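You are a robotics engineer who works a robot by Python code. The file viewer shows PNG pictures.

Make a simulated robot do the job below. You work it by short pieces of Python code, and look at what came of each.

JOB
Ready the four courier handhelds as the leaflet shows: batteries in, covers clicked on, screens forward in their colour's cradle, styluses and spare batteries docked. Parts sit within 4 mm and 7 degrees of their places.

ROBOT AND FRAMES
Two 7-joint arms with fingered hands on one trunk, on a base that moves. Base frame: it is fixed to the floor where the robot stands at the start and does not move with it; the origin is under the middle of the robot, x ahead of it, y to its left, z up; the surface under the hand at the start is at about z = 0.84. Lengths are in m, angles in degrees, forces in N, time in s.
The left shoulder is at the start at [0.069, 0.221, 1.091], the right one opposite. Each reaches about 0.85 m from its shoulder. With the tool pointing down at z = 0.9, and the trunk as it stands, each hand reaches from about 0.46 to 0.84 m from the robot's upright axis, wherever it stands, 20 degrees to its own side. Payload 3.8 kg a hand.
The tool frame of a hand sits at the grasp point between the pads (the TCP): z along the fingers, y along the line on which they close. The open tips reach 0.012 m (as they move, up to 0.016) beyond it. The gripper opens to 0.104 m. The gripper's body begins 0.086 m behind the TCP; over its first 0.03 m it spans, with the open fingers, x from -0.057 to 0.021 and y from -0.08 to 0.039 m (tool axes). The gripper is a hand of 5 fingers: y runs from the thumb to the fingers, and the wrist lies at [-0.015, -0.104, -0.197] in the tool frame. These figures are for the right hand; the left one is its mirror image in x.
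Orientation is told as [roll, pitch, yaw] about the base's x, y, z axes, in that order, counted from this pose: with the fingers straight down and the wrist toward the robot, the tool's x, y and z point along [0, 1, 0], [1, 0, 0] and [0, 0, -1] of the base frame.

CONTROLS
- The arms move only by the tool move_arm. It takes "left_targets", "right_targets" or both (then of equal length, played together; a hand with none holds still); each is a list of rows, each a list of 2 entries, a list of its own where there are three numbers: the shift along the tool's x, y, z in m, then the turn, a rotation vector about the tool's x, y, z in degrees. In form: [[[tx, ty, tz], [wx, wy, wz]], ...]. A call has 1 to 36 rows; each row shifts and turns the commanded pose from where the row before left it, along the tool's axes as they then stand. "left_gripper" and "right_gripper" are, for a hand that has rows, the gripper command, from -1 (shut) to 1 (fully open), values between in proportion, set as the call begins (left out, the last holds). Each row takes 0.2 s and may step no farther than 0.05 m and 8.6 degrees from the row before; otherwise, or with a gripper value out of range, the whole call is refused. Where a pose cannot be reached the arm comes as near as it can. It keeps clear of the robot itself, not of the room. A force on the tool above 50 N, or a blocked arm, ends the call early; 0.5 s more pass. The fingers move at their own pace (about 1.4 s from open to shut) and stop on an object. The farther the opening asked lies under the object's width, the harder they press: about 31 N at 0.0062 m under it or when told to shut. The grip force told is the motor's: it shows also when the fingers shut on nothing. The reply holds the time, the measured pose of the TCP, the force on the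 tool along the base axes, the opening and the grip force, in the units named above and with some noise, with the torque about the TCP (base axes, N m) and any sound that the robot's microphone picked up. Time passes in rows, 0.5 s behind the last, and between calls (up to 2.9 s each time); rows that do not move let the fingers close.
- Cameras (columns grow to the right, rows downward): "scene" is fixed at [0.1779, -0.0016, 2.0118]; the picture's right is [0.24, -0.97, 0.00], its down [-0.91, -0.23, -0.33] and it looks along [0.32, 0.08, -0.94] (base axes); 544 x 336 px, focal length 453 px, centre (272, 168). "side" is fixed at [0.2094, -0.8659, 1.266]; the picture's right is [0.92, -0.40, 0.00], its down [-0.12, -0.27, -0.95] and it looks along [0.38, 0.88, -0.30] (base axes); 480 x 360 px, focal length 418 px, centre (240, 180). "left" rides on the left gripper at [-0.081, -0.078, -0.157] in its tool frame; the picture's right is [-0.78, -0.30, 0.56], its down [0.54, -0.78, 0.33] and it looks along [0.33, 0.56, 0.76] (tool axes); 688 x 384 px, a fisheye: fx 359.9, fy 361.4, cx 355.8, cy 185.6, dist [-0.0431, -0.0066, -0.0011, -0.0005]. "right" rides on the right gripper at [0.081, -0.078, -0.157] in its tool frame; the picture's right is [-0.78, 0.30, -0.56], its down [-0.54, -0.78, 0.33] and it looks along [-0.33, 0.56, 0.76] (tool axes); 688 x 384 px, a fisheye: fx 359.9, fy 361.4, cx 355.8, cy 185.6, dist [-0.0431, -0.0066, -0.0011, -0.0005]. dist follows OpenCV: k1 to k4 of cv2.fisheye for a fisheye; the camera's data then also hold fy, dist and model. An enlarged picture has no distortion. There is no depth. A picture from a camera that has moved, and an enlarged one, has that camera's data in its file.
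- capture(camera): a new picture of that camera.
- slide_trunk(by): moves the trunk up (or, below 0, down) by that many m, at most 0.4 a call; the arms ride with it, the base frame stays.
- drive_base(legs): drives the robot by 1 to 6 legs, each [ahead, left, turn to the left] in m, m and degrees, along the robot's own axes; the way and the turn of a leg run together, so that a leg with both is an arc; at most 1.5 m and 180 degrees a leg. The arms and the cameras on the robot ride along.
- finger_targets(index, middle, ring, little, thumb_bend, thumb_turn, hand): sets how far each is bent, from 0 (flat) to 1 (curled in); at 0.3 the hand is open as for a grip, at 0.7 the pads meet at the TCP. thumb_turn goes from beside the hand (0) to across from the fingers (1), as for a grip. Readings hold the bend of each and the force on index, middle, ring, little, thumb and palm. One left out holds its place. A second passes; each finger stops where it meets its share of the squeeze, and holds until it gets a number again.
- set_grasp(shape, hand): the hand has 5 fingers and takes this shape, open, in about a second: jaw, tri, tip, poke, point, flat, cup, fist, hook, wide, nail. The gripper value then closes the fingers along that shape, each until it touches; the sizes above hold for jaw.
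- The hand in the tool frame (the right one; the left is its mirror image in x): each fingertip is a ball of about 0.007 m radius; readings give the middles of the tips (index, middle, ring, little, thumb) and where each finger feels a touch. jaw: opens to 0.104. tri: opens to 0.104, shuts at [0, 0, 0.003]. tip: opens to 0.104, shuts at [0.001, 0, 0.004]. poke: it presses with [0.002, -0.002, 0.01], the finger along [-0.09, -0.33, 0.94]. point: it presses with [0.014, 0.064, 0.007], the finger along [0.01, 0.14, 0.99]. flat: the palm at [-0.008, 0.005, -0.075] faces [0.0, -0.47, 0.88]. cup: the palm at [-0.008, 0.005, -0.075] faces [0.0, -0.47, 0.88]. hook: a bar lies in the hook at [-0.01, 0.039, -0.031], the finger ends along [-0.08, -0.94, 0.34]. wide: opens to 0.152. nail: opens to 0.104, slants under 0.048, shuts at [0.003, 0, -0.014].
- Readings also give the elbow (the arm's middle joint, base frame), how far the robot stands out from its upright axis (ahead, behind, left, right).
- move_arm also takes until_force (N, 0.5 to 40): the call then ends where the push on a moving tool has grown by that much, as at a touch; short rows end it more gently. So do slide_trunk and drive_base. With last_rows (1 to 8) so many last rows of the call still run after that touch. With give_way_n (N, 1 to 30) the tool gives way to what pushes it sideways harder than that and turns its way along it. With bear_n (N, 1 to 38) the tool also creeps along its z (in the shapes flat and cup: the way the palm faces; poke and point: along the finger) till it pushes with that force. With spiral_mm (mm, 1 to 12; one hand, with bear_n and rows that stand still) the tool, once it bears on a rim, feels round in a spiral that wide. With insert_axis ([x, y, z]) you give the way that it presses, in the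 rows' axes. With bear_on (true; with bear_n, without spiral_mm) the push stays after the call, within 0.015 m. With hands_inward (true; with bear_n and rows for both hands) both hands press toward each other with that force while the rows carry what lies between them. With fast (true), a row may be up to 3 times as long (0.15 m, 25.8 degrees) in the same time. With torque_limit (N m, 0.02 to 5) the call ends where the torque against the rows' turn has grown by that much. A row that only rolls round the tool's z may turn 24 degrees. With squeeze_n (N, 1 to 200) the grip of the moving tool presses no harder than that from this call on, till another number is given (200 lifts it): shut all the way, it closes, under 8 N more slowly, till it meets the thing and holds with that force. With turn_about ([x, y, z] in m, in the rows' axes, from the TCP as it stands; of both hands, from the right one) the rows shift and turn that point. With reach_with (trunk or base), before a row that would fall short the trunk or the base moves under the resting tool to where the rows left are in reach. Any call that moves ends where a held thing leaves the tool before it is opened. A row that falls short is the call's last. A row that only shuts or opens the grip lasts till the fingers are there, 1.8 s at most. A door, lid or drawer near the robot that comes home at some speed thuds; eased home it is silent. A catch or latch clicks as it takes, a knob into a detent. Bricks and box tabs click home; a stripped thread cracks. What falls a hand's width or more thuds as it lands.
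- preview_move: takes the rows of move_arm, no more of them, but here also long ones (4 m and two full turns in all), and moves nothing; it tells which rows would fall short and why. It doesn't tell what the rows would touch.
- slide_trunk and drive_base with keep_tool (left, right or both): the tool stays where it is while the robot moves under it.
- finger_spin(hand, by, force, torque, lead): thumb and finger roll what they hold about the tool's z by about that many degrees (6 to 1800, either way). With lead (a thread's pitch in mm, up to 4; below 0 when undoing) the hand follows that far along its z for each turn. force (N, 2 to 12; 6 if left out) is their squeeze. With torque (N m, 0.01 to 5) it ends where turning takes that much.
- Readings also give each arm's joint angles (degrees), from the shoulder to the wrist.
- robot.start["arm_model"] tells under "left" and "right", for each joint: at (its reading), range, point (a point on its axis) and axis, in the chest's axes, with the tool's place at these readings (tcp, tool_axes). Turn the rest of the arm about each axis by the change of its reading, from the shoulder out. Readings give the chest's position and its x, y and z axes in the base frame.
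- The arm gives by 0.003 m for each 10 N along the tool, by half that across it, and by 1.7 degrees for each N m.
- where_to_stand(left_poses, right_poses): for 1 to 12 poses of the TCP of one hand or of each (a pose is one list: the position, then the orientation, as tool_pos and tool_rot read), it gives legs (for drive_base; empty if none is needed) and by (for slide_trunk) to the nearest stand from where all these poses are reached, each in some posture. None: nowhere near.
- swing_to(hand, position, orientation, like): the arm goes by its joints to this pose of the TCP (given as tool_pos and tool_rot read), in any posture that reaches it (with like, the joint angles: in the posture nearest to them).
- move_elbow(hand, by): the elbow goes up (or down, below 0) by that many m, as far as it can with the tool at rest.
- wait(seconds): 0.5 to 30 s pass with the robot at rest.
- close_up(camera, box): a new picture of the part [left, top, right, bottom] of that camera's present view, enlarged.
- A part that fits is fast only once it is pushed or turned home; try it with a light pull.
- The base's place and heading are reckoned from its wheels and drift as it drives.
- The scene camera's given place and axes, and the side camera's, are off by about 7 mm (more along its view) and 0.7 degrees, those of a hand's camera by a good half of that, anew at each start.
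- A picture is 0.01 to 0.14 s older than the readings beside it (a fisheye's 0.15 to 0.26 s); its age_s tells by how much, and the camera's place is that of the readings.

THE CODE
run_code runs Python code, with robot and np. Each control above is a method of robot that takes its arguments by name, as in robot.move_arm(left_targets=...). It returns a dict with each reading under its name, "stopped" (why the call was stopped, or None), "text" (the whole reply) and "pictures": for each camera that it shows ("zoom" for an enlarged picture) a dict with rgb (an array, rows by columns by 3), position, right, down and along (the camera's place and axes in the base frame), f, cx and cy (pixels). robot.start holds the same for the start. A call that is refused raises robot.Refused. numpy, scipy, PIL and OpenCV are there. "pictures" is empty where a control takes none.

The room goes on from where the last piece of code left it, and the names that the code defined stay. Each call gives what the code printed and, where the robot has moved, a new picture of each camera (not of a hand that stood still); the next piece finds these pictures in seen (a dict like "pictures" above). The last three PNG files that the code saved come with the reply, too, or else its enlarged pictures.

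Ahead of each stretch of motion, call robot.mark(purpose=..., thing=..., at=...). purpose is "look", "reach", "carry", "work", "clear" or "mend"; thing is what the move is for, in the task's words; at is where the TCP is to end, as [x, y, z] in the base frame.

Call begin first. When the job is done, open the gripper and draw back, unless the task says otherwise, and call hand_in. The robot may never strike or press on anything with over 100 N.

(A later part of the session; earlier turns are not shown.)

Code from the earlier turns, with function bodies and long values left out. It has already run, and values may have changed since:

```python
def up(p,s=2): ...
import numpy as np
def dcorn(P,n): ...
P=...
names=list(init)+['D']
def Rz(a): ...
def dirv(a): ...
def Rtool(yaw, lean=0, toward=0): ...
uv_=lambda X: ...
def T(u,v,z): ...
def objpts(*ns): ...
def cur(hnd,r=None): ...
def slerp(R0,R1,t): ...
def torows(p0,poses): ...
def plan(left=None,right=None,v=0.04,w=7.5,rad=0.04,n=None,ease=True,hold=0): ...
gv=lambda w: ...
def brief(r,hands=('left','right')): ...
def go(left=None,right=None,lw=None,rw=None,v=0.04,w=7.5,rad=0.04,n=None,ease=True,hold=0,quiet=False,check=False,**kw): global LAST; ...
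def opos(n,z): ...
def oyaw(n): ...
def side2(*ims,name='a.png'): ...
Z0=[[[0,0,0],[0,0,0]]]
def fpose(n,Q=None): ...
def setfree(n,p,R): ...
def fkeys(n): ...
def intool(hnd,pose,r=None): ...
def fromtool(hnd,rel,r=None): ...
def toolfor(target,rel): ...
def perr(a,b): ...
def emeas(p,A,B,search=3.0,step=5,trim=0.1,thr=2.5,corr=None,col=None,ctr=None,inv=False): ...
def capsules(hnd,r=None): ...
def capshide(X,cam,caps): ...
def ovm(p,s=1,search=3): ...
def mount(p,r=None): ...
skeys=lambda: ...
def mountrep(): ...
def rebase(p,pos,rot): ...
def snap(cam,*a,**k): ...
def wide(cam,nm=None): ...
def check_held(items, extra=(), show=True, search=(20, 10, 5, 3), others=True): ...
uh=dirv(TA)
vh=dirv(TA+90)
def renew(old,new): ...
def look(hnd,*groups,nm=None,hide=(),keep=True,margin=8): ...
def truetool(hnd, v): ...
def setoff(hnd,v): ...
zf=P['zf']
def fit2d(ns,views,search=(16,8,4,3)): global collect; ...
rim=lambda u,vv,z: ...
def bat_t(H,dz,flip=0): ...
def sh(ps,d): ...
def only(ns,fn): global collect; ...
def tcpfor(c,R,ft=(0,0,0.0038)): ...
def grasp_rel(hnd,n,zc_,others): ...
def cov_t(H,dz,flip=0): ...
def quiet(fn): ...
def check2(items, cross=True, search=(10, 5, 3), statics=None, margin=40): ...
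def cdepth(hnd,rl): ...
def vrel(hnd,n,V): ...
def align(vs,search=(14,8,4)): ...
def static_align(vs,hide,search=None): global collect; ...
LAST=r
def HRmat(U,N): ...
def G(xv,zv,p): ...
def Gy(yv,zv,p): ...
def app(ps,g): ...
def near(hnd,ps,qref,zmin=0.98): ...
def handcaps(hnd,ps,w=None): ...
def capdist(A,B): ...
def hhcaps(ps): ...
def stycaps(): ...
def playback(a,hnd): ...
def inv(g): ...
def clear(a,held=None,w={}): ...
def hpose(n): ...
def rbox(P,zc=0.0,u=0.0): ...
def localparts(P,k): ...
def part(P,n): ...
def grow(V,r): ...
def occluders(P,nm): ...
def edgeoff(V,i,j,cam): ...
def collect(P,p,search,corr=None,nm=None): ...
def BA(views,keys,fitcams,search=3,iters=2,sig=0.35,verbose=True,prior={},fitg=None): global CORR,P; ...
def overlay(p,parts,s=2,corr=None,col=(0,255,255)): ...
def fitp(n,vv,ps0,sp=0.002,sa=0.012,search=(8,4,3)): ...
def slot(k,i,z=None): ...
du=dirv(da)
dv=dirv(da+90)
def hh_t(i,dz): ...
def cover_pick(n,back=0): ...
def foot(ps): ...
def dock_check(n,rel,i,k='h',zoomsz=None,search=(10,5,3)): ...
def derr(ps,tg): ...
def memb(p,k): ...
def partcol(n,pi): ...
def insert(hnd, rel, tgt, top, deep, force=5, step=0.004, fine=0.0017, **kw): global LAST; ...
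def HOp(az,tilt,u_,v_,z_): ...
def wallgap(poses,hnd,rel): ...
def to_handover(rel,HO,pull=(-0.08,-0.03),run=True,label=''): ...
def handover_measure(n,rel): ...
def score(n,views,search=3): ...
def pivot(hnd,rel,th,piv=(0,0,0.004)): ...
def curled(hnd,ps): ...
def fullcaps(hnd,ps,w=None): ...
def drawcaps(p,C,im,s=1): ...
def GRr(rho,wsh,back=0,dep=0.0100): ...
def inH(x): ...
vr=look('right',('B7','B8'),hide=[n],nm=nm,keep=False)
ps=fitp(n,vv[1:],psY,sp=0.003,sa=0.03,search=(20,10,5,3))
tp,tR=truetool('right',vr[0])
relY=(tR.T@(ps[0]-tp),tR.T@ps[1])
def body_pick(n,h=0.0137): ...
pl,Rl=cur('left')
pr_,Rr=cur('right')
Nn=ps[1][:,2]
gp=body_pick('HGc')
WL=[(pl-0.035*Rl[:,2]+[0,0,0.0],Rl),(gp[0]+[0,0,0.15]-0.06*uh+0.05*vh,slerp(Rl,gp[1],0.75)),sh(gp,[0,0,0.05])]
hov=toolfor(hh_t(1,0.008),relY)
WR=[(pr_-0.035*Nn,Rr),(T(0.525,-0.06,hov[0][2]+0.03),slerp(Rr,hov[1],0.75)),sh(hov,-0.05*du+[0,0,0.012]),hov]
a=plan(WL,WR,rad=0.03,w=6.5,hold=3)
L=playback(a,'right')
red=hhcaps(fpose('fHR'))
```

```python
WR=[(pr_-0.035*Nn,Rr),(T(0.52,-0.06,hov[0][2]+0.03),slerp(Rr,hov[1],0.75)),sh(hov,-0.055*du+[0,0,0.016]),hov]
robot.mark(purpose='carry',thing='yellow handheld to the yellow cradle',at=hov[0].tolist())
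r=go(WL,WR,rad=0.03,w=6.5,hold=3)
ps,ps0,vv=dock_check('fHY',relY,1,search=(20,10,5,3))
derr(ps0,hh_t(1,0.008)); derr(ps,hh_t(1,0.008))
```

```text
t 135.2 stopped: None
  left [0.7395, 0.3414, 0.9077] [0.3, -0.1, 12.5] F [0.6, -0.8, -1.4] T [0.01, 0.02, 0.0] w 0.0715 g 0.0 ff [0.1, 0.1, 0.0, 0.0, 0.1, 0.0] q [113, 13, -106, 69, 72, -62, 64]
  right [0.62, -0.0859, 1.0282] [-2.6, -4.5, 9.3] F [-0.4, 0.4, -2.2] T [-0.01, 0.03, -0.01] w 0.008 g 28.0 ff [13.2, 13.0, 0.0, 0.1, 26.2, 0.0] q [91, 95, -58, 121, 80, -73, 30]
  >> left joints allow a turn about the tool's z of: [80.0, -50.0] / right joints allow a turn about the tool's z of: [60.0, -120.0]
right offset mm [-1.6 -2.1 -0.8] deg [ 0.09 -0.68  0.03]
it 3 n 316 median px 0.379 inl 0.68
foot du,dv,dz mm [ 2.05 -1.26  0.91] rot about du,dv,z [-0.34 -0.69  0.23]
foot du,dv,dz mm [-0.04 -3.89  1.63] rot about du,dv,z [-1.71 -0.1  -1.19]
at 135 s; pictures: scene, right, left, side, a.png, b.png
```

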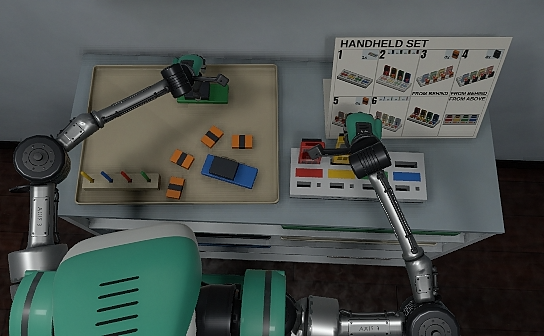

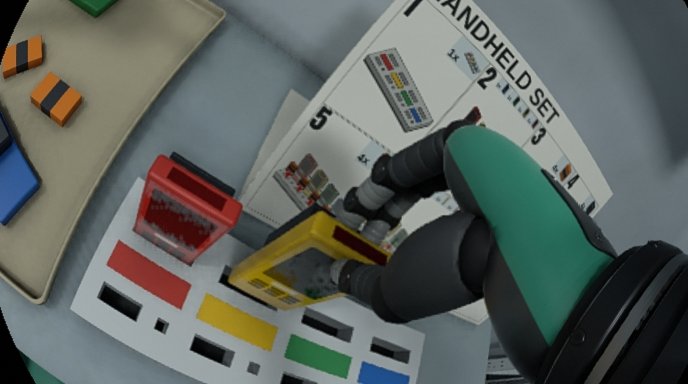

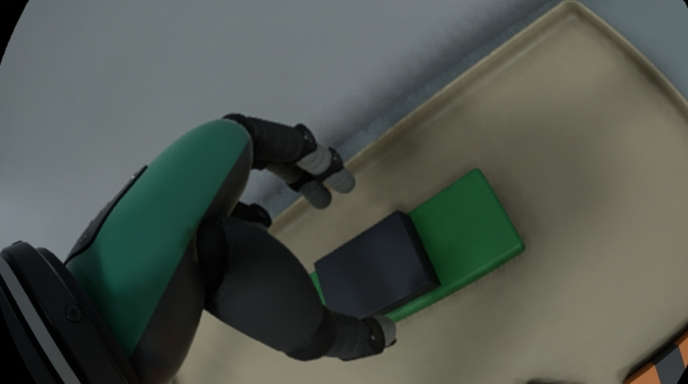

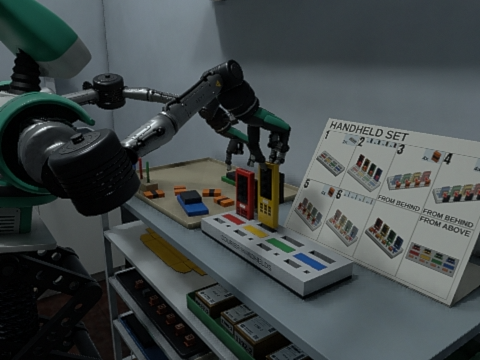

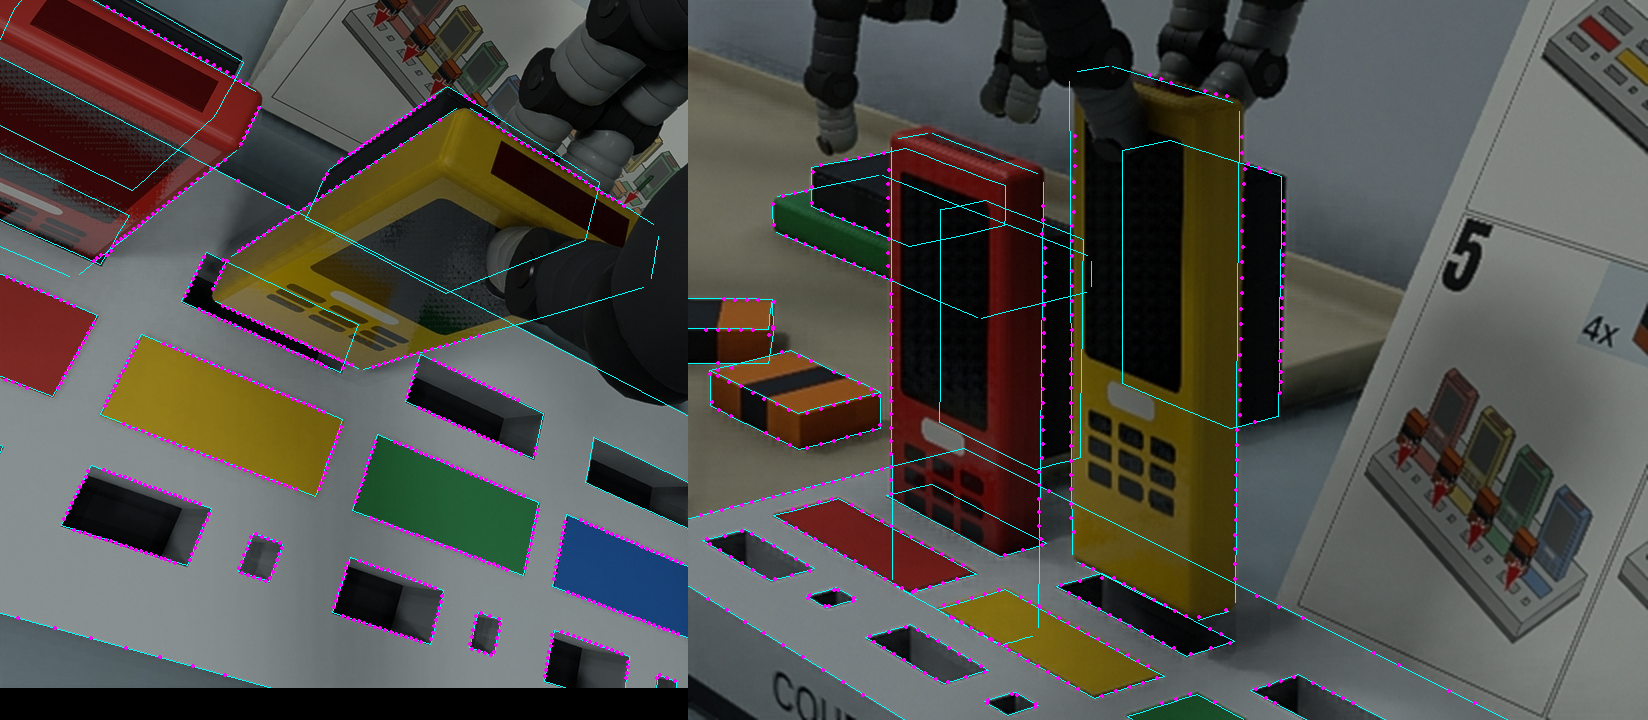

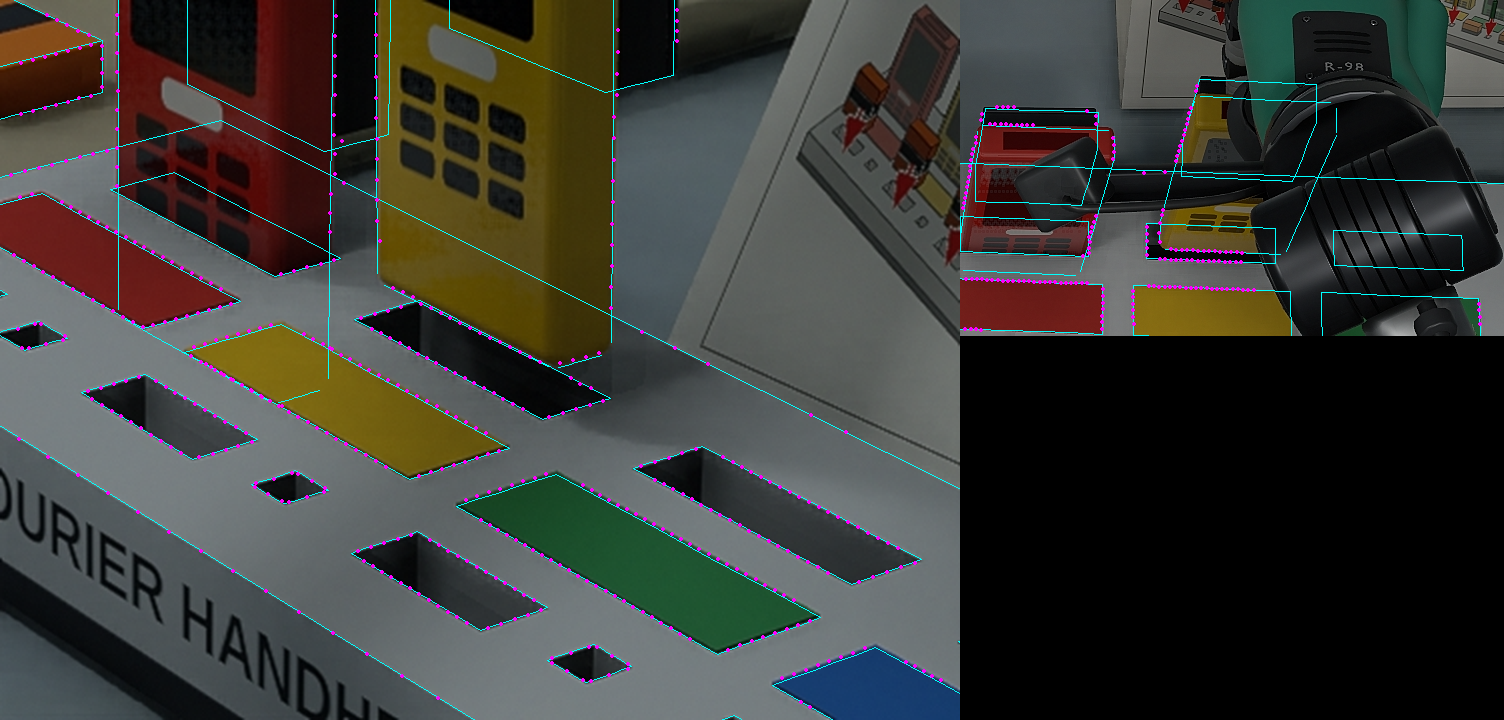

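```python
n='fHY'
ps2=fitp(n,list(vv),ps,sp=0.003,sa=0.03,search=(6,4,3,2))
derr(ps2,hh_t(1,0.008))
ps3=fitp(n,[vv[0],vv[2],vv[3]],ps,sp=0.003,sa=0.03,search=(6,4,3,2))
derr(ps3,hh_t(1,0.008))
setfree(n,*ps2)
side2(ovm(vv[0]),ovm(vv[1],2))
```

```text
it 3 n 296 median px 0.305 inl 0.74
foot du,dv,dz mm [-0.05 -3.9   1.69] rot about du,dv,z [-1.74 -0.12 -1.21]
it 3 n 211 median px 0.255 inl 0.84
foot du,dv,dz mm [-0.06 -3.91  1.68] rot about du,dv,z [-1.77 -0.14 -1.21]
at 135 s; pictures: a.png
```

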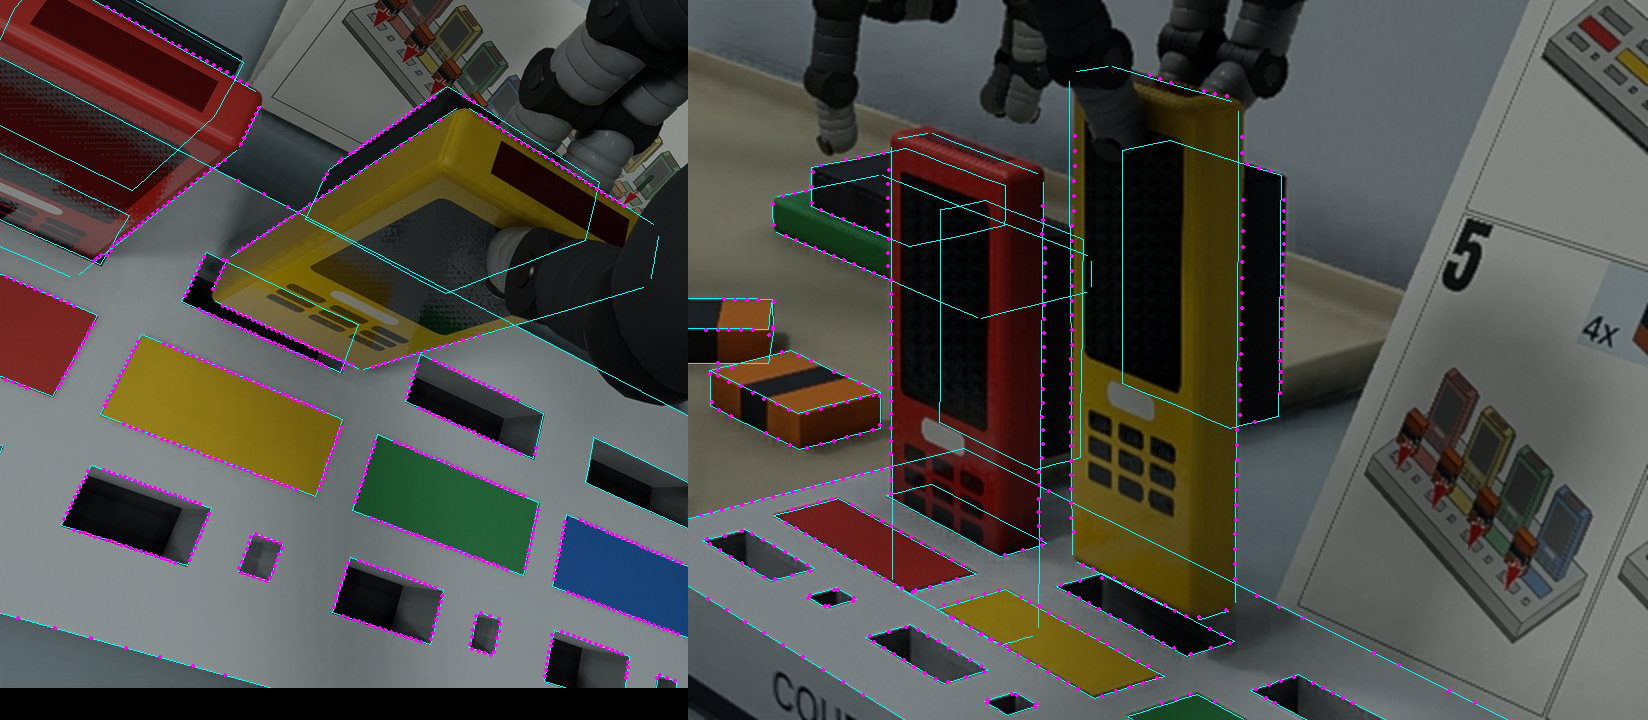

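```python
rl=intool('right',ps2)
robot.mark(purpose='carry',thing='yellow handheld into the yellow cradle',at=toolfor(hh_t(1,-0.030),rl)[0].tolist())
dep=insert('right',rl,lambda d:hh_t(1,d),0.004,-0.036,force=5)
```

```text
t 137.4 stopped: stopped in row 9 (right hand): the force on the tool changed by as much as was asked; the commanded pose now lies on the row's line, as far along as the tool got
  right [0.6206, -0.0884, 1.0191] [-0.6, -4.2, 10.4] F [-0.4, -0.3, 0.0] T [0.04, 0.0, 0.0] w 0.0084 g 27.8 ff [13.5, 13.5, 0.0, 0.0, 27.1, 0.1] q [90, 96, -59, 121, 82, -70, 28]
  >> right joints allow a turn about the tool's z of: [60.0, -120.0] / stopped in row 9 (right hand): the force on the tool changed by as much as was asked; the commanded pose now lies on the row's line, as far along as the tool got
depth 0.5
at 137 s; pictures: scene, right, side
```

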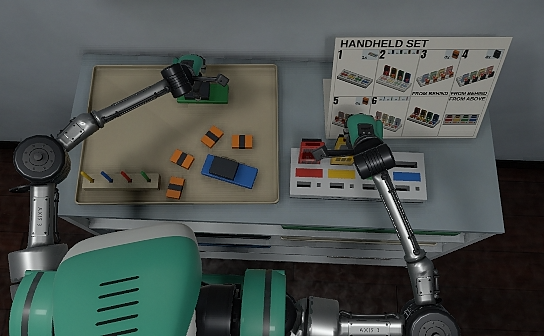

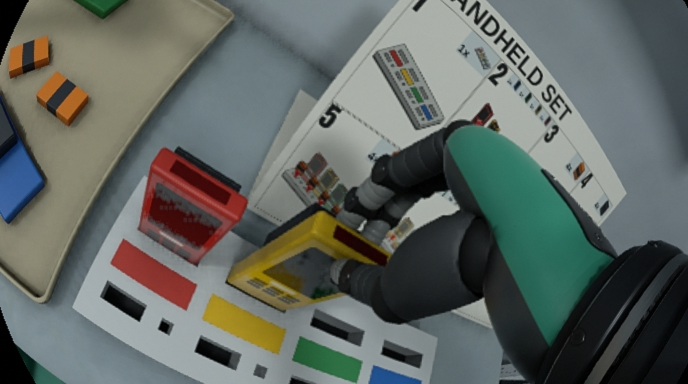

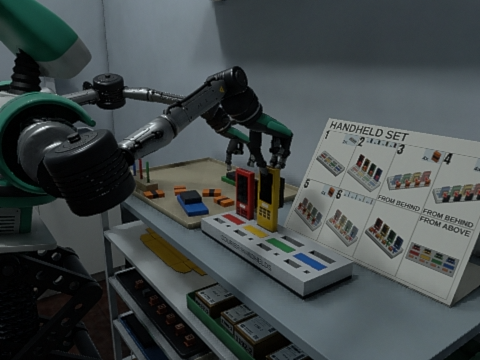

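```python
ps,ps0,vv=dock_check('fHY',rl,1,search=(8,5,3,2))
derr(fromtool('right',rl),hh_t(1,0.0)); derr(ps,hh_t(1,0.0))
z1=snap('right',dcorn(P,'h1'),nm=names+['fHY'],margin=10); z2=snap('side',dcorn(P,'h1'),nm=names+['fHY'],minsz=40)
side2(up(z1,1),up(z2,2),name='c.png')
```

```text
right offset mm [ 0.5 -0.1 -1.6] deg [ 0.1  -0.14 -0.05]
it 3 n 338 median px 0.246 inl 0.81
foot du,dv,dz mm [-0.47 -1.71  0.48] rot about du,dv,z [0.26 0.12 0.05]
foot du,dv,dz mm [ 0.57  1.27 -0.38] rot about du,dv,z [ 0.98  0.81 -0.08]
at 137 s; pictures: a.png, b.png, c.png
```

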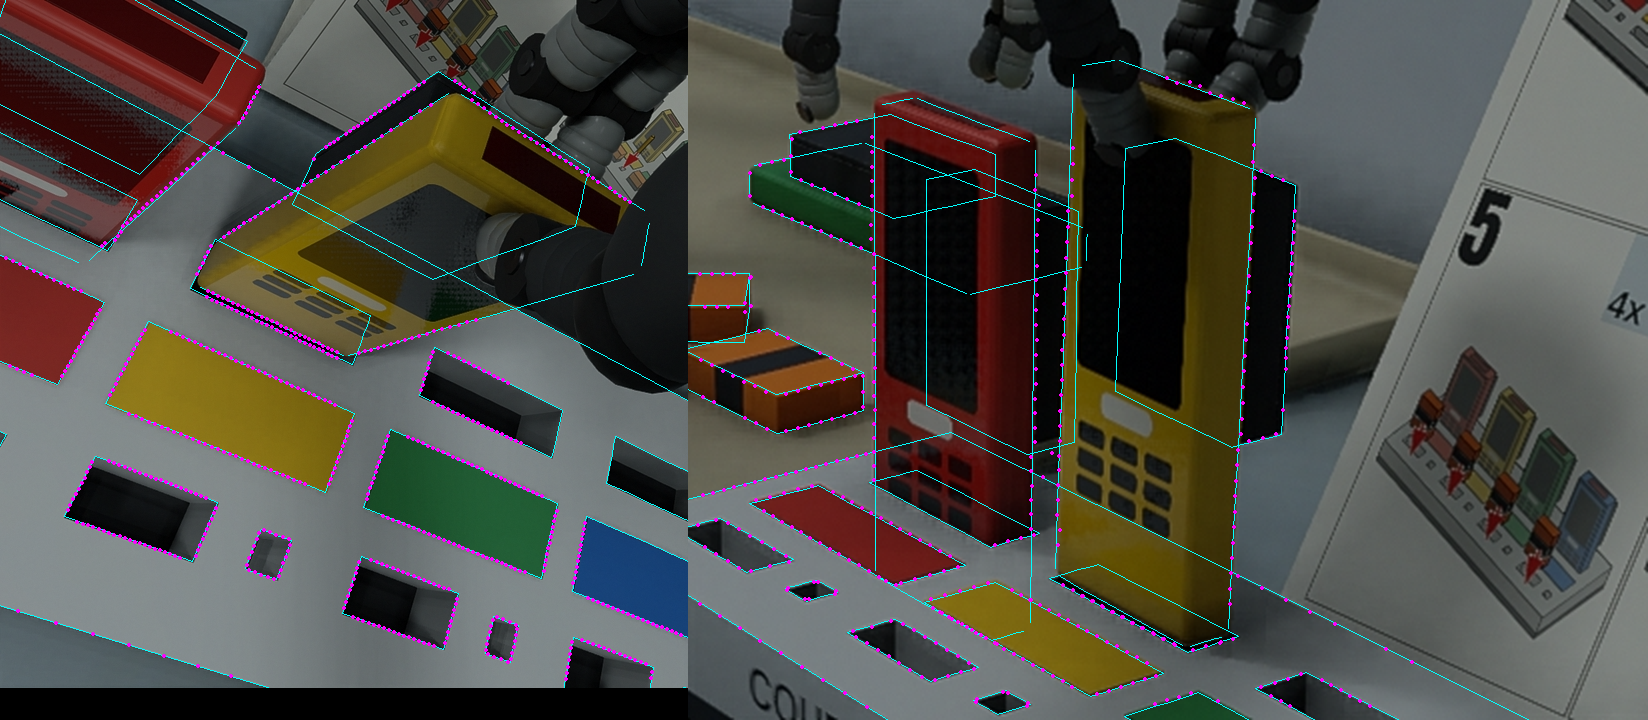

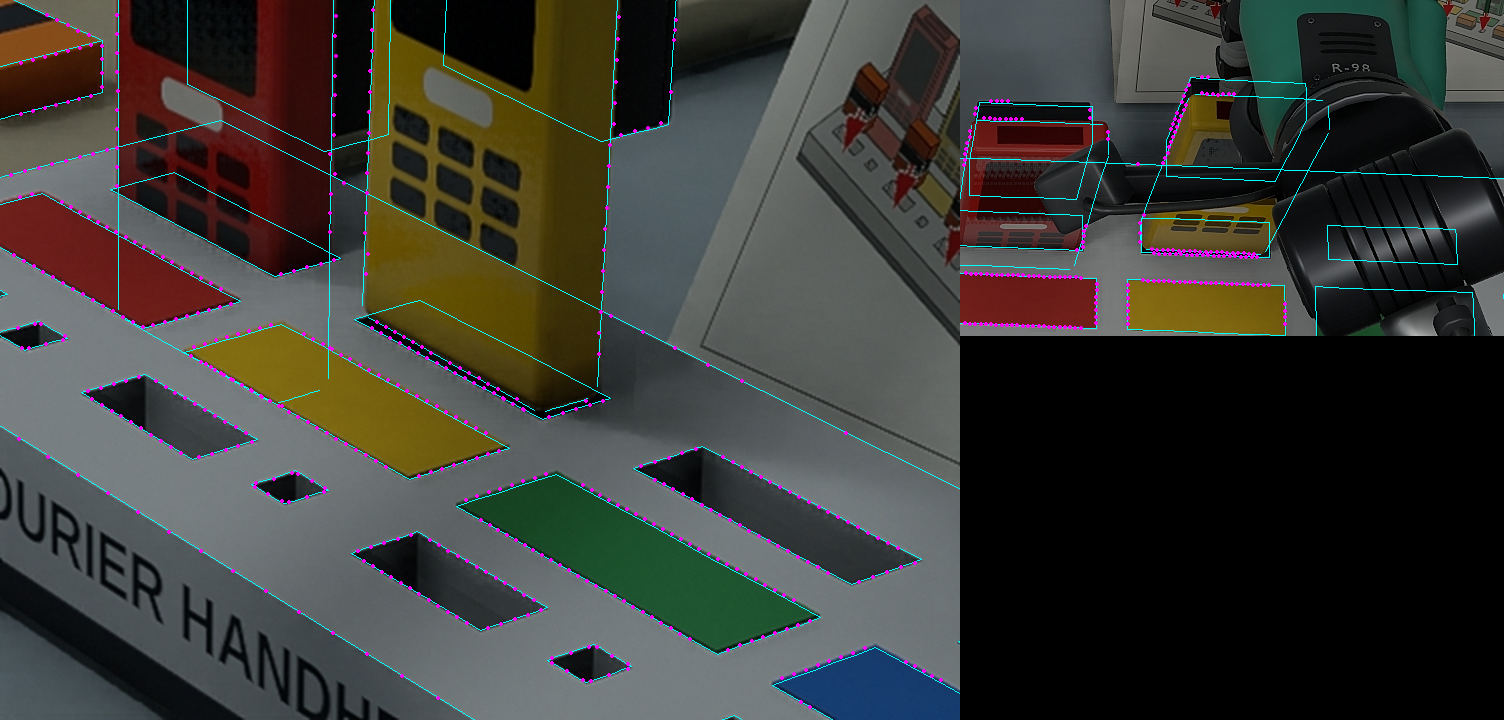

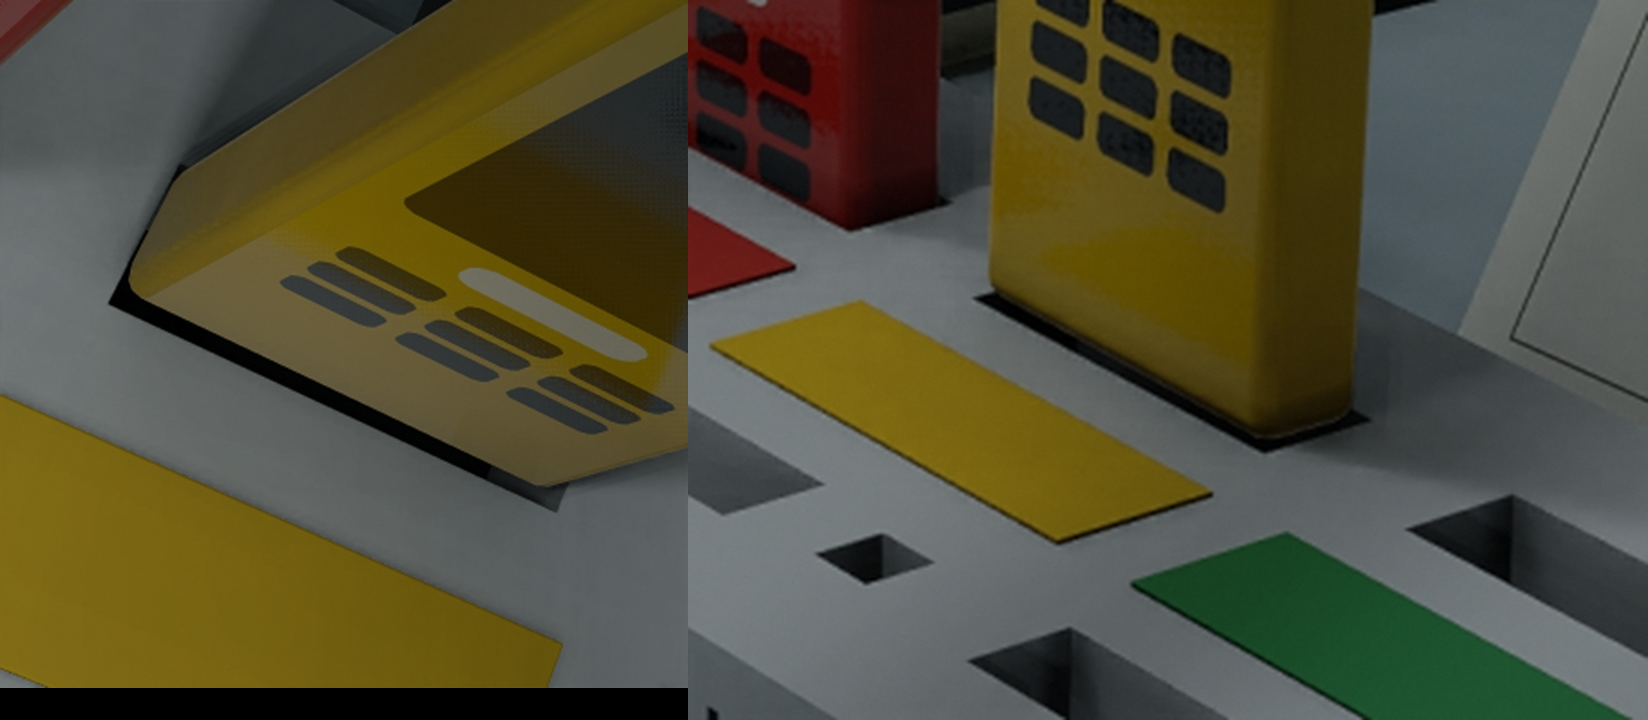

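```python
def nudge_in(hnd,d,depth,force=5,lift=0.0008):
    global LAST
    a=cur(hnd); d=np.array(d); poses=[sh(a,0.5*d+[0,0,lift]),sh(a,d+[0,0,lift]),sh(a,d+[0,0,0.0])]; z=0
    while z>depth:
        z=max(depth,z-(0.0015 if z>-0.003 else 0.004)); poses.append(sh(a,d+[0,0,z]))
    r=robot.move_arm(**{hnd+'_targets':torows(a,poses)},until_force=force); LAST=r; brief(r,[hnd]); print('went down %.1f'%((a[0][2]-cur(hnd)[0][2])*1000)); return r
rl=intool('right',ps)
r=nudge_in('right',-0.0014*dv-0.0006*du,-0.036,force=6.5)
```

```text
t 139.3 stopped: stopped in row 7 (right hand): the force on the tool changed by as much as was asked; the commanded pose now lies on the row's line, as far along as the tool got
  right [0.6207, -0.0889, 1.0189] [-0.6, -4.2, 10.4] F [0.2, 0.9, -0.2] T [0.02, 0.05, 0.02] w 0.0084 g 28.3 ff [13.8, 13.6, 0.1, 0.0, 27.4, 0.0] q [90, 96, -58, 121, 82, -70, 28]
  >> right joints allow a turn about the tool's z of: [60.0, -120.0] / stopped in row 7 (right hand): the force on the tool changed by as much as was asked; the commanded pose now lies on the row's line, as far along as the tool got
went down 0.2
at 139 s; pictures: scene, side
```

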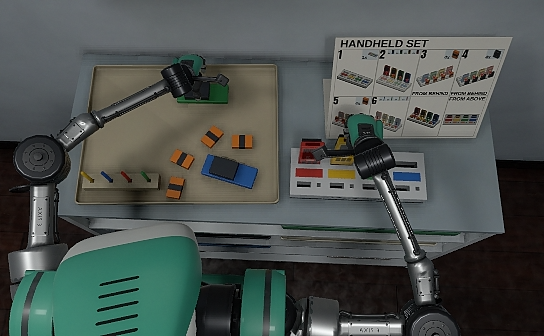

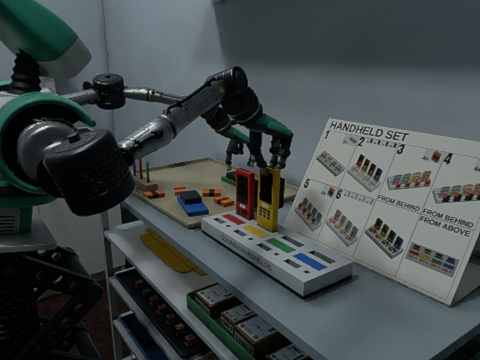

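```python
ps,ps0,vv=dock_check('fHY',rl,1,search=(8,5,3,2))
derr(fromtool('right',rl),hh_t(1,0.0)); derr(ps,hh_t(1,0.0))
z1=snap('right',dcorn(P,'h1'),nm=names+['fHY'],margin=10); z2=snap('side',dcorn(P,'h1'),nm=names+['fHY'],minsz=40)
side2(up(z1,1),up(z2,2),name='c.png')
```

```text
right offset mm [ 0.5 -0.2 -1.6] deg [ 0.12 -0.2  -0.06]
it 3 n 336 median px 0.242 inl 0.82
foot du,dv,dz mm [ 0.57  0.76 -0.58] rot about du,dv,z [ 0.98  0.81 -0.08]
foot du,dv,dz mm [ 0.56  1.54 -0.48] rot about du,dv,z [ 1.31  0.79 -0.1 ]
at 139 s; pictures: a.png, b.png, c.png
```

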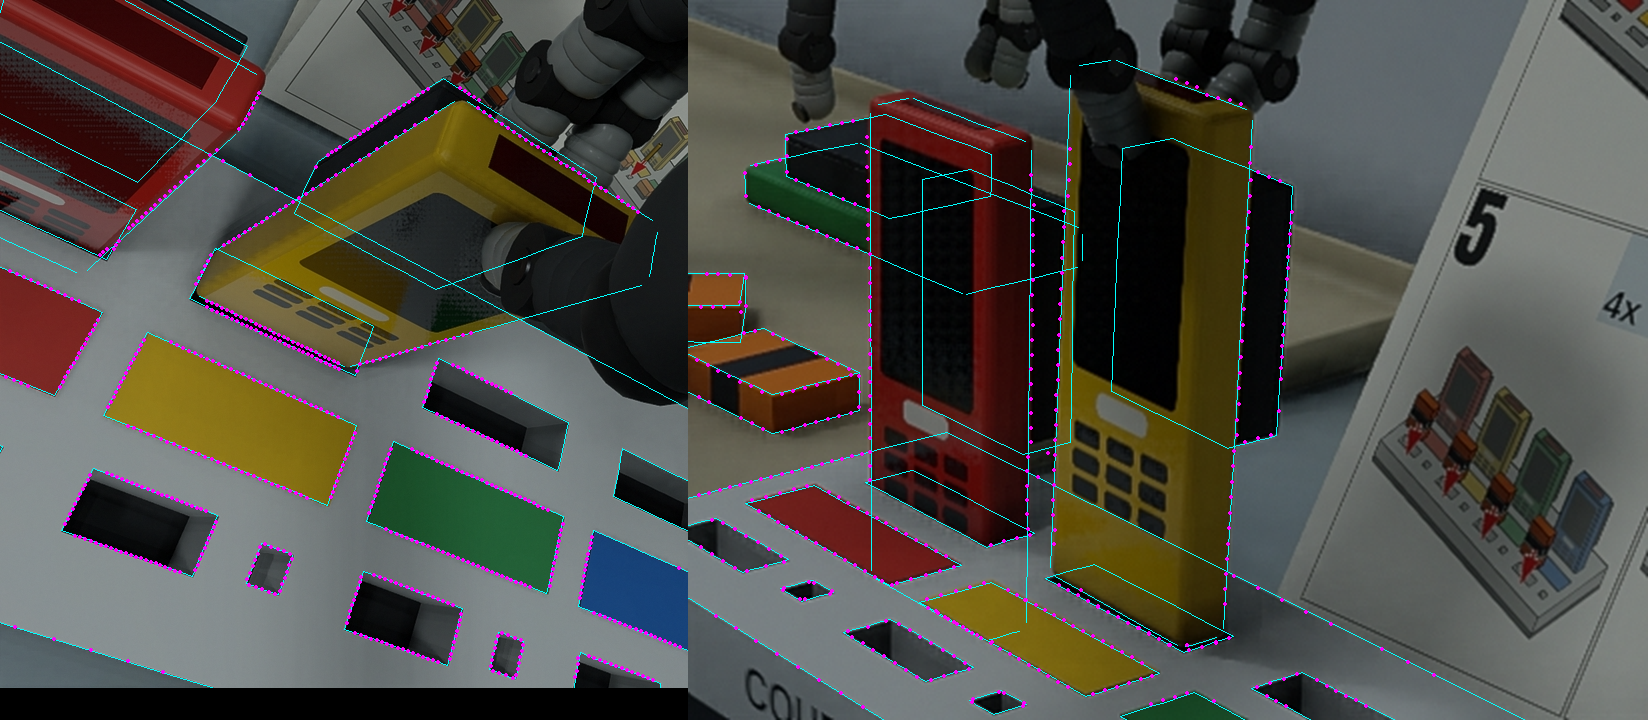

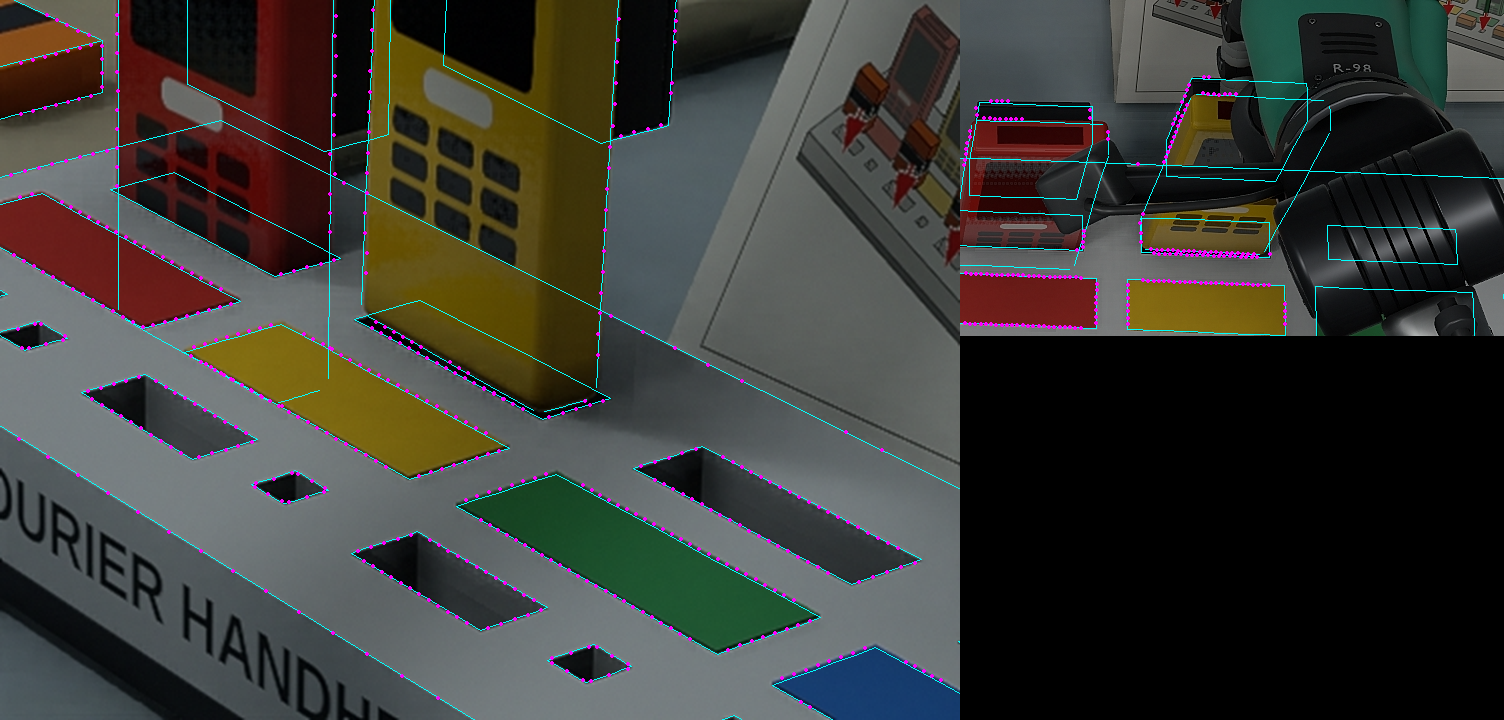

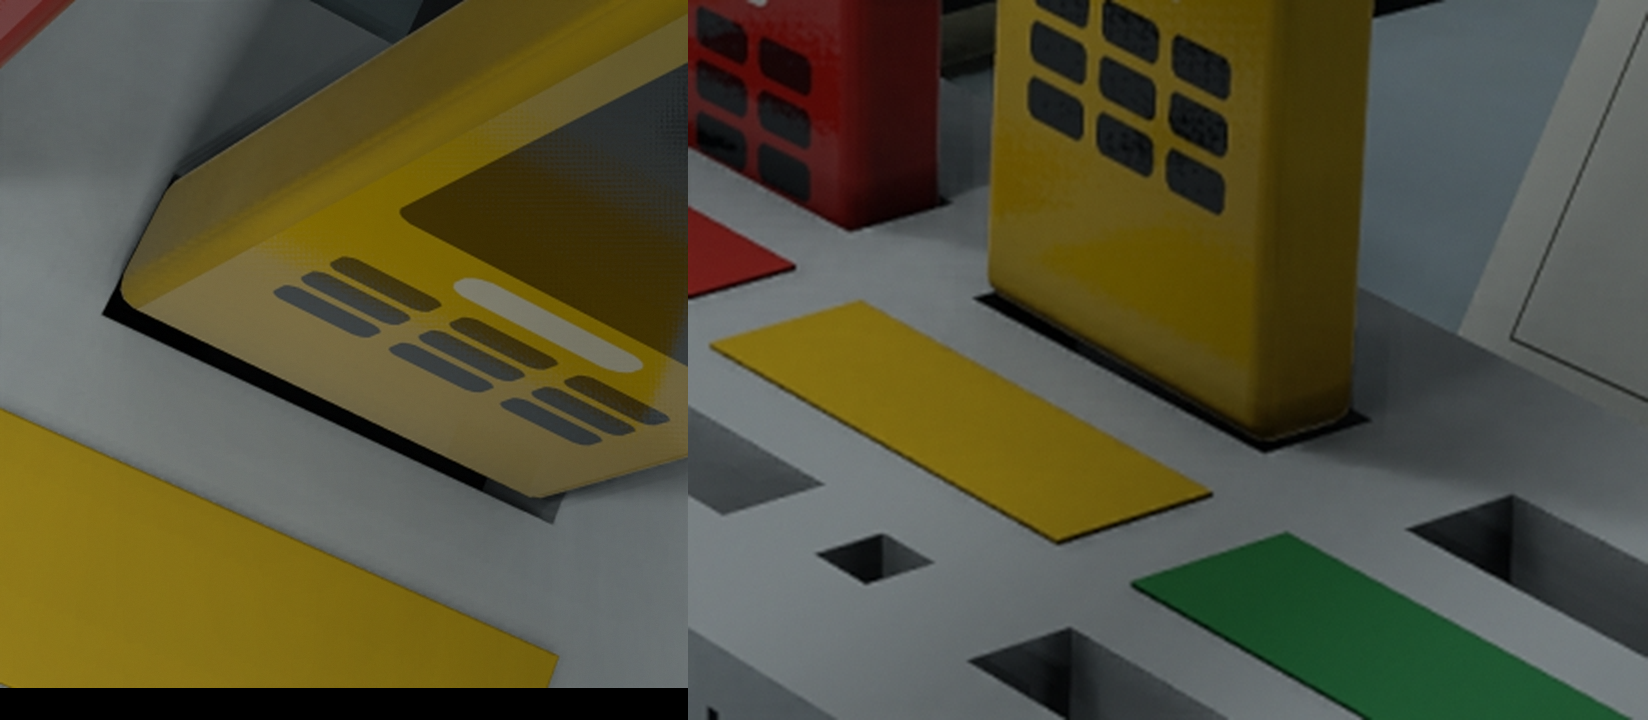

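```python
robot.mark(purpose='mend',thing='yellow handheld, off the cradle rim',at=(cur('right')[0]+[0,0,0.003]).tolist())
a=cur('right'); d=-0.0016*dv-0.0006*du
r=robot.move_arm(right_targets=torows(a,[sh(a,[0,0,0.0025]),sh(a,d+[0,0,0.0035])])+Z0*2); LAST=r; brief(r,['right'])
ps,ps0,vv=dock_check('fHY',rl,1,search=(8,5,3,2))
derr(fromtool('right',rl),hh_t(1,0.0)); derr(ps,hh_t(1,0.0))
```

```text
t 140.2 stopped: None
  right [0.6205, -0.0904, 1.0214] [-0.6, -4.2, 10.4] F [0.6, 0.5, -1.9] T [-0.02, 0.0, 0.0] w 0.0081 g 28.1 ff [13.7, 13.5, 0.0, 0.0, 27.0, 0.0] q [90, 96, -58, 120, 83, -70, 28]
  >> right joints allow a turn about the tool's z of: [60.0, -120.0]
right offset mm [ 0.3 -0.4 -2. ] deg [ 0.06 -0.13 -0.07]
it 3 n 330 median px 0.450 inl 0.69
foot du,dv,dz mm [ 0.08 -0.67  1.92] rot about du,dv,z [ 0.98  0.81 -0.08]
foot du,dv,dz mm [ 0.39 -2.62  1.11] rot about du,dv,z [ 0.27  0.61 -0.42]
at 140 s; pictures: scene, side, a.png, b.png
```

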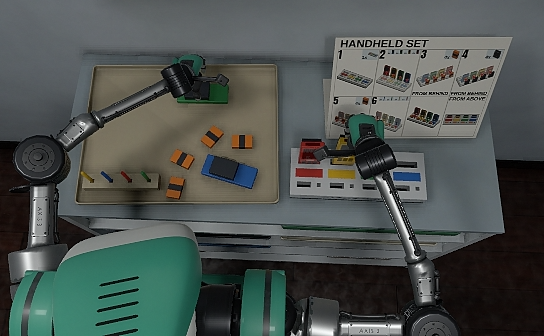

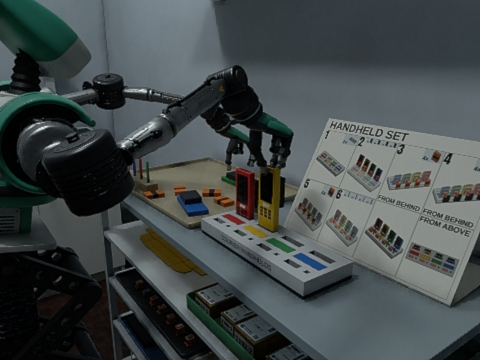

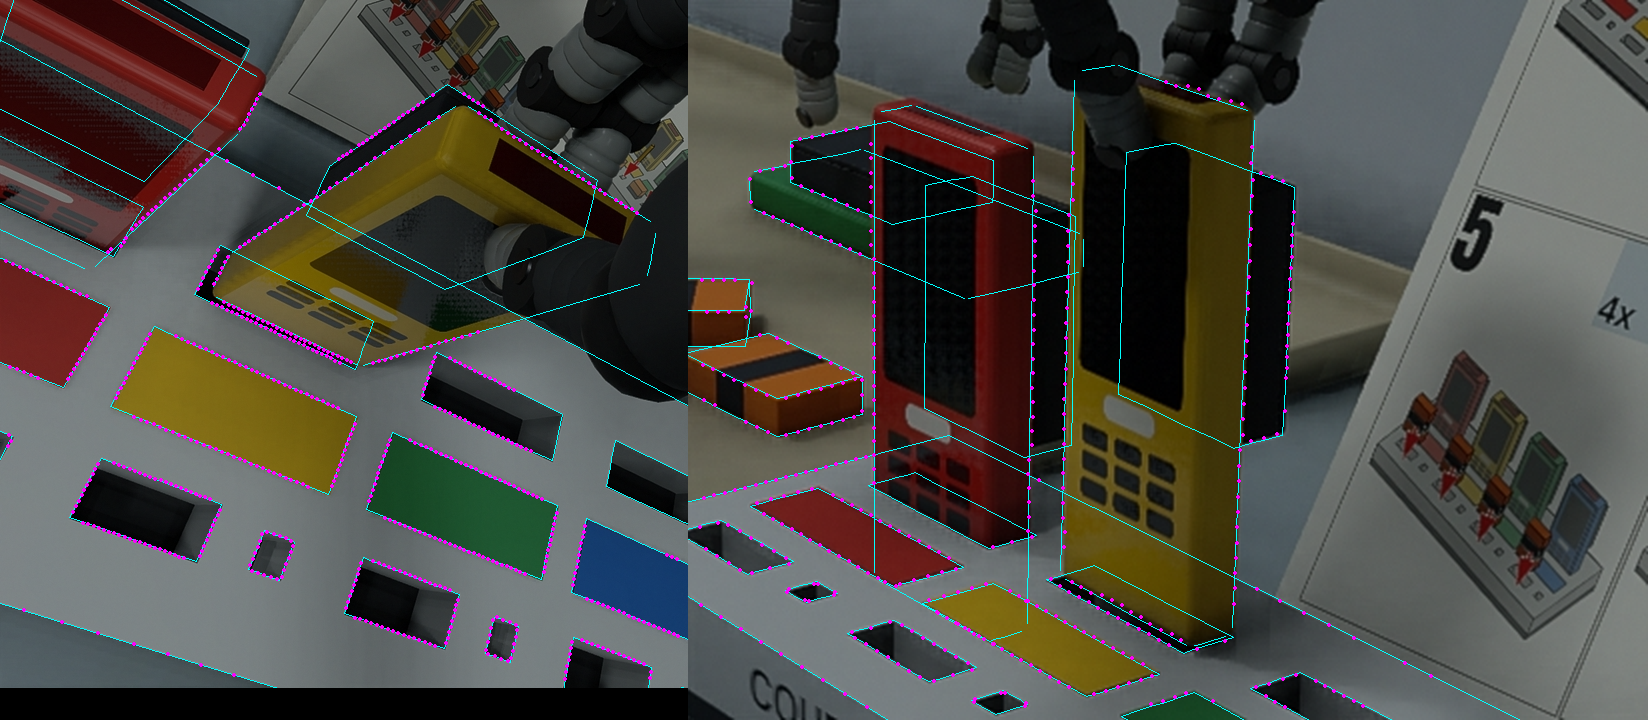

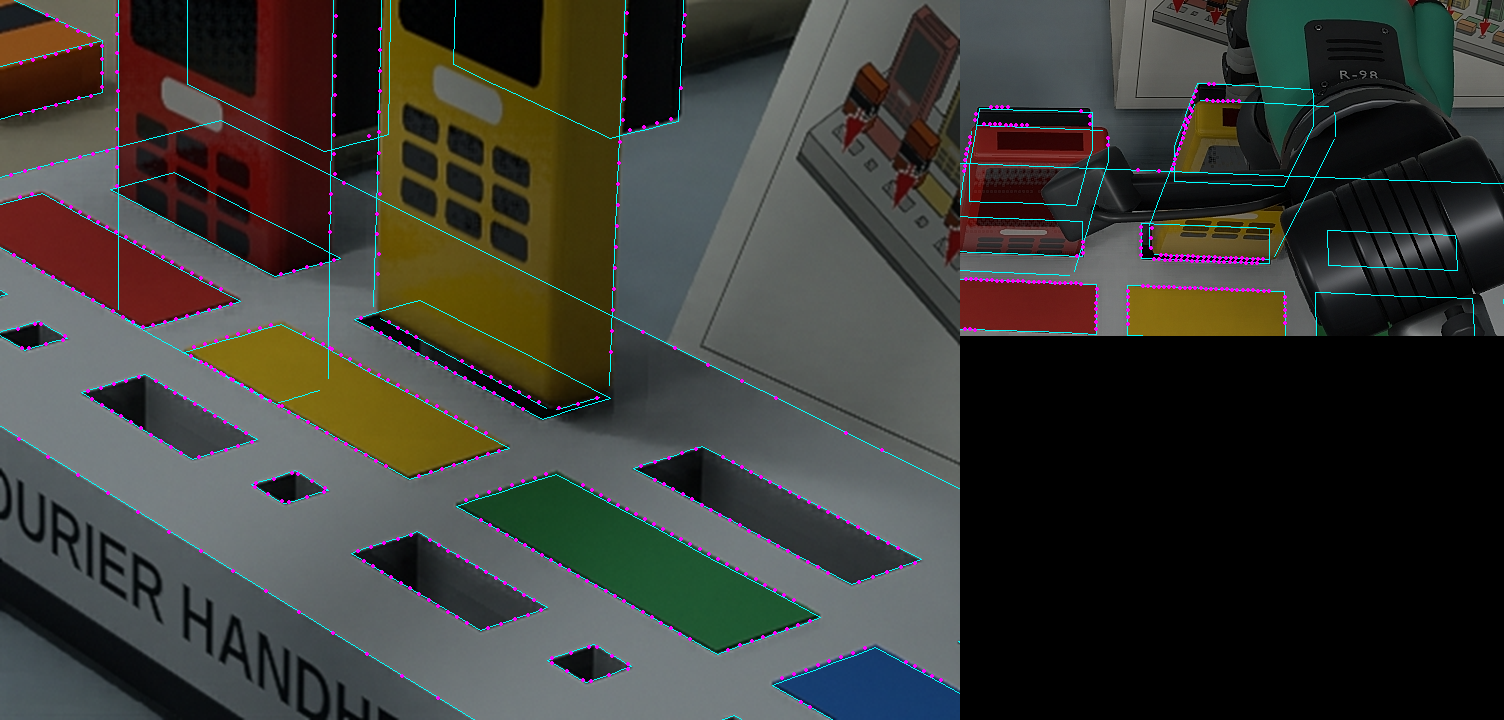

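```python
rl=intool('right',ps)
a=cur('right'); d=0.0025*dv-0.0006*du; b=(a[0]+d,Rz(0.4)@a[1])
r=robot.move_arm(right_targets=torows(a,[b])+Z0*2); LAST=r; brief(r,['right'])
ps,ps0,vv=dock_check('fHY',rl,1,search=(8,5,3,2))
derr(fromtool('right',rl),hh_t(1,0.0)); derr(ps,hh_t(1,0.0))
```

```text
t 140.9 stopped: None
  right [0.619, -0.0901, 1.0214] [-0.6, -4.2, 10.9] F [0.0, -0.1, -2.7] T [-0.03, -0.01, 0.0] w 0.0081 g 27.7 ff [13.6, 13.5, 0.1, 0.0, 27.0, 0.0] q [90, 96, -58, 120, 83, -70, 27]
  >> right joints allow a turn about the tool's z of: [60.0, -120.0]
right offset mm [ 1.1  0.2 -1.3] deg [ 0.05 -0.11 -0.11]
it 3 n 338 median px 0.346 inl 0.79
foot du,dv,dz mm [-1.03 -2.04  1.11] rot about du,dv,z [0.27 0.61 0.08]
foot du,dv,dz mm [-0.42 -1.72  2.21] rot about du,dv,z [0.08 0.64 0.15]
at 141 s; pictures: scene, side, a.png, b.png
```

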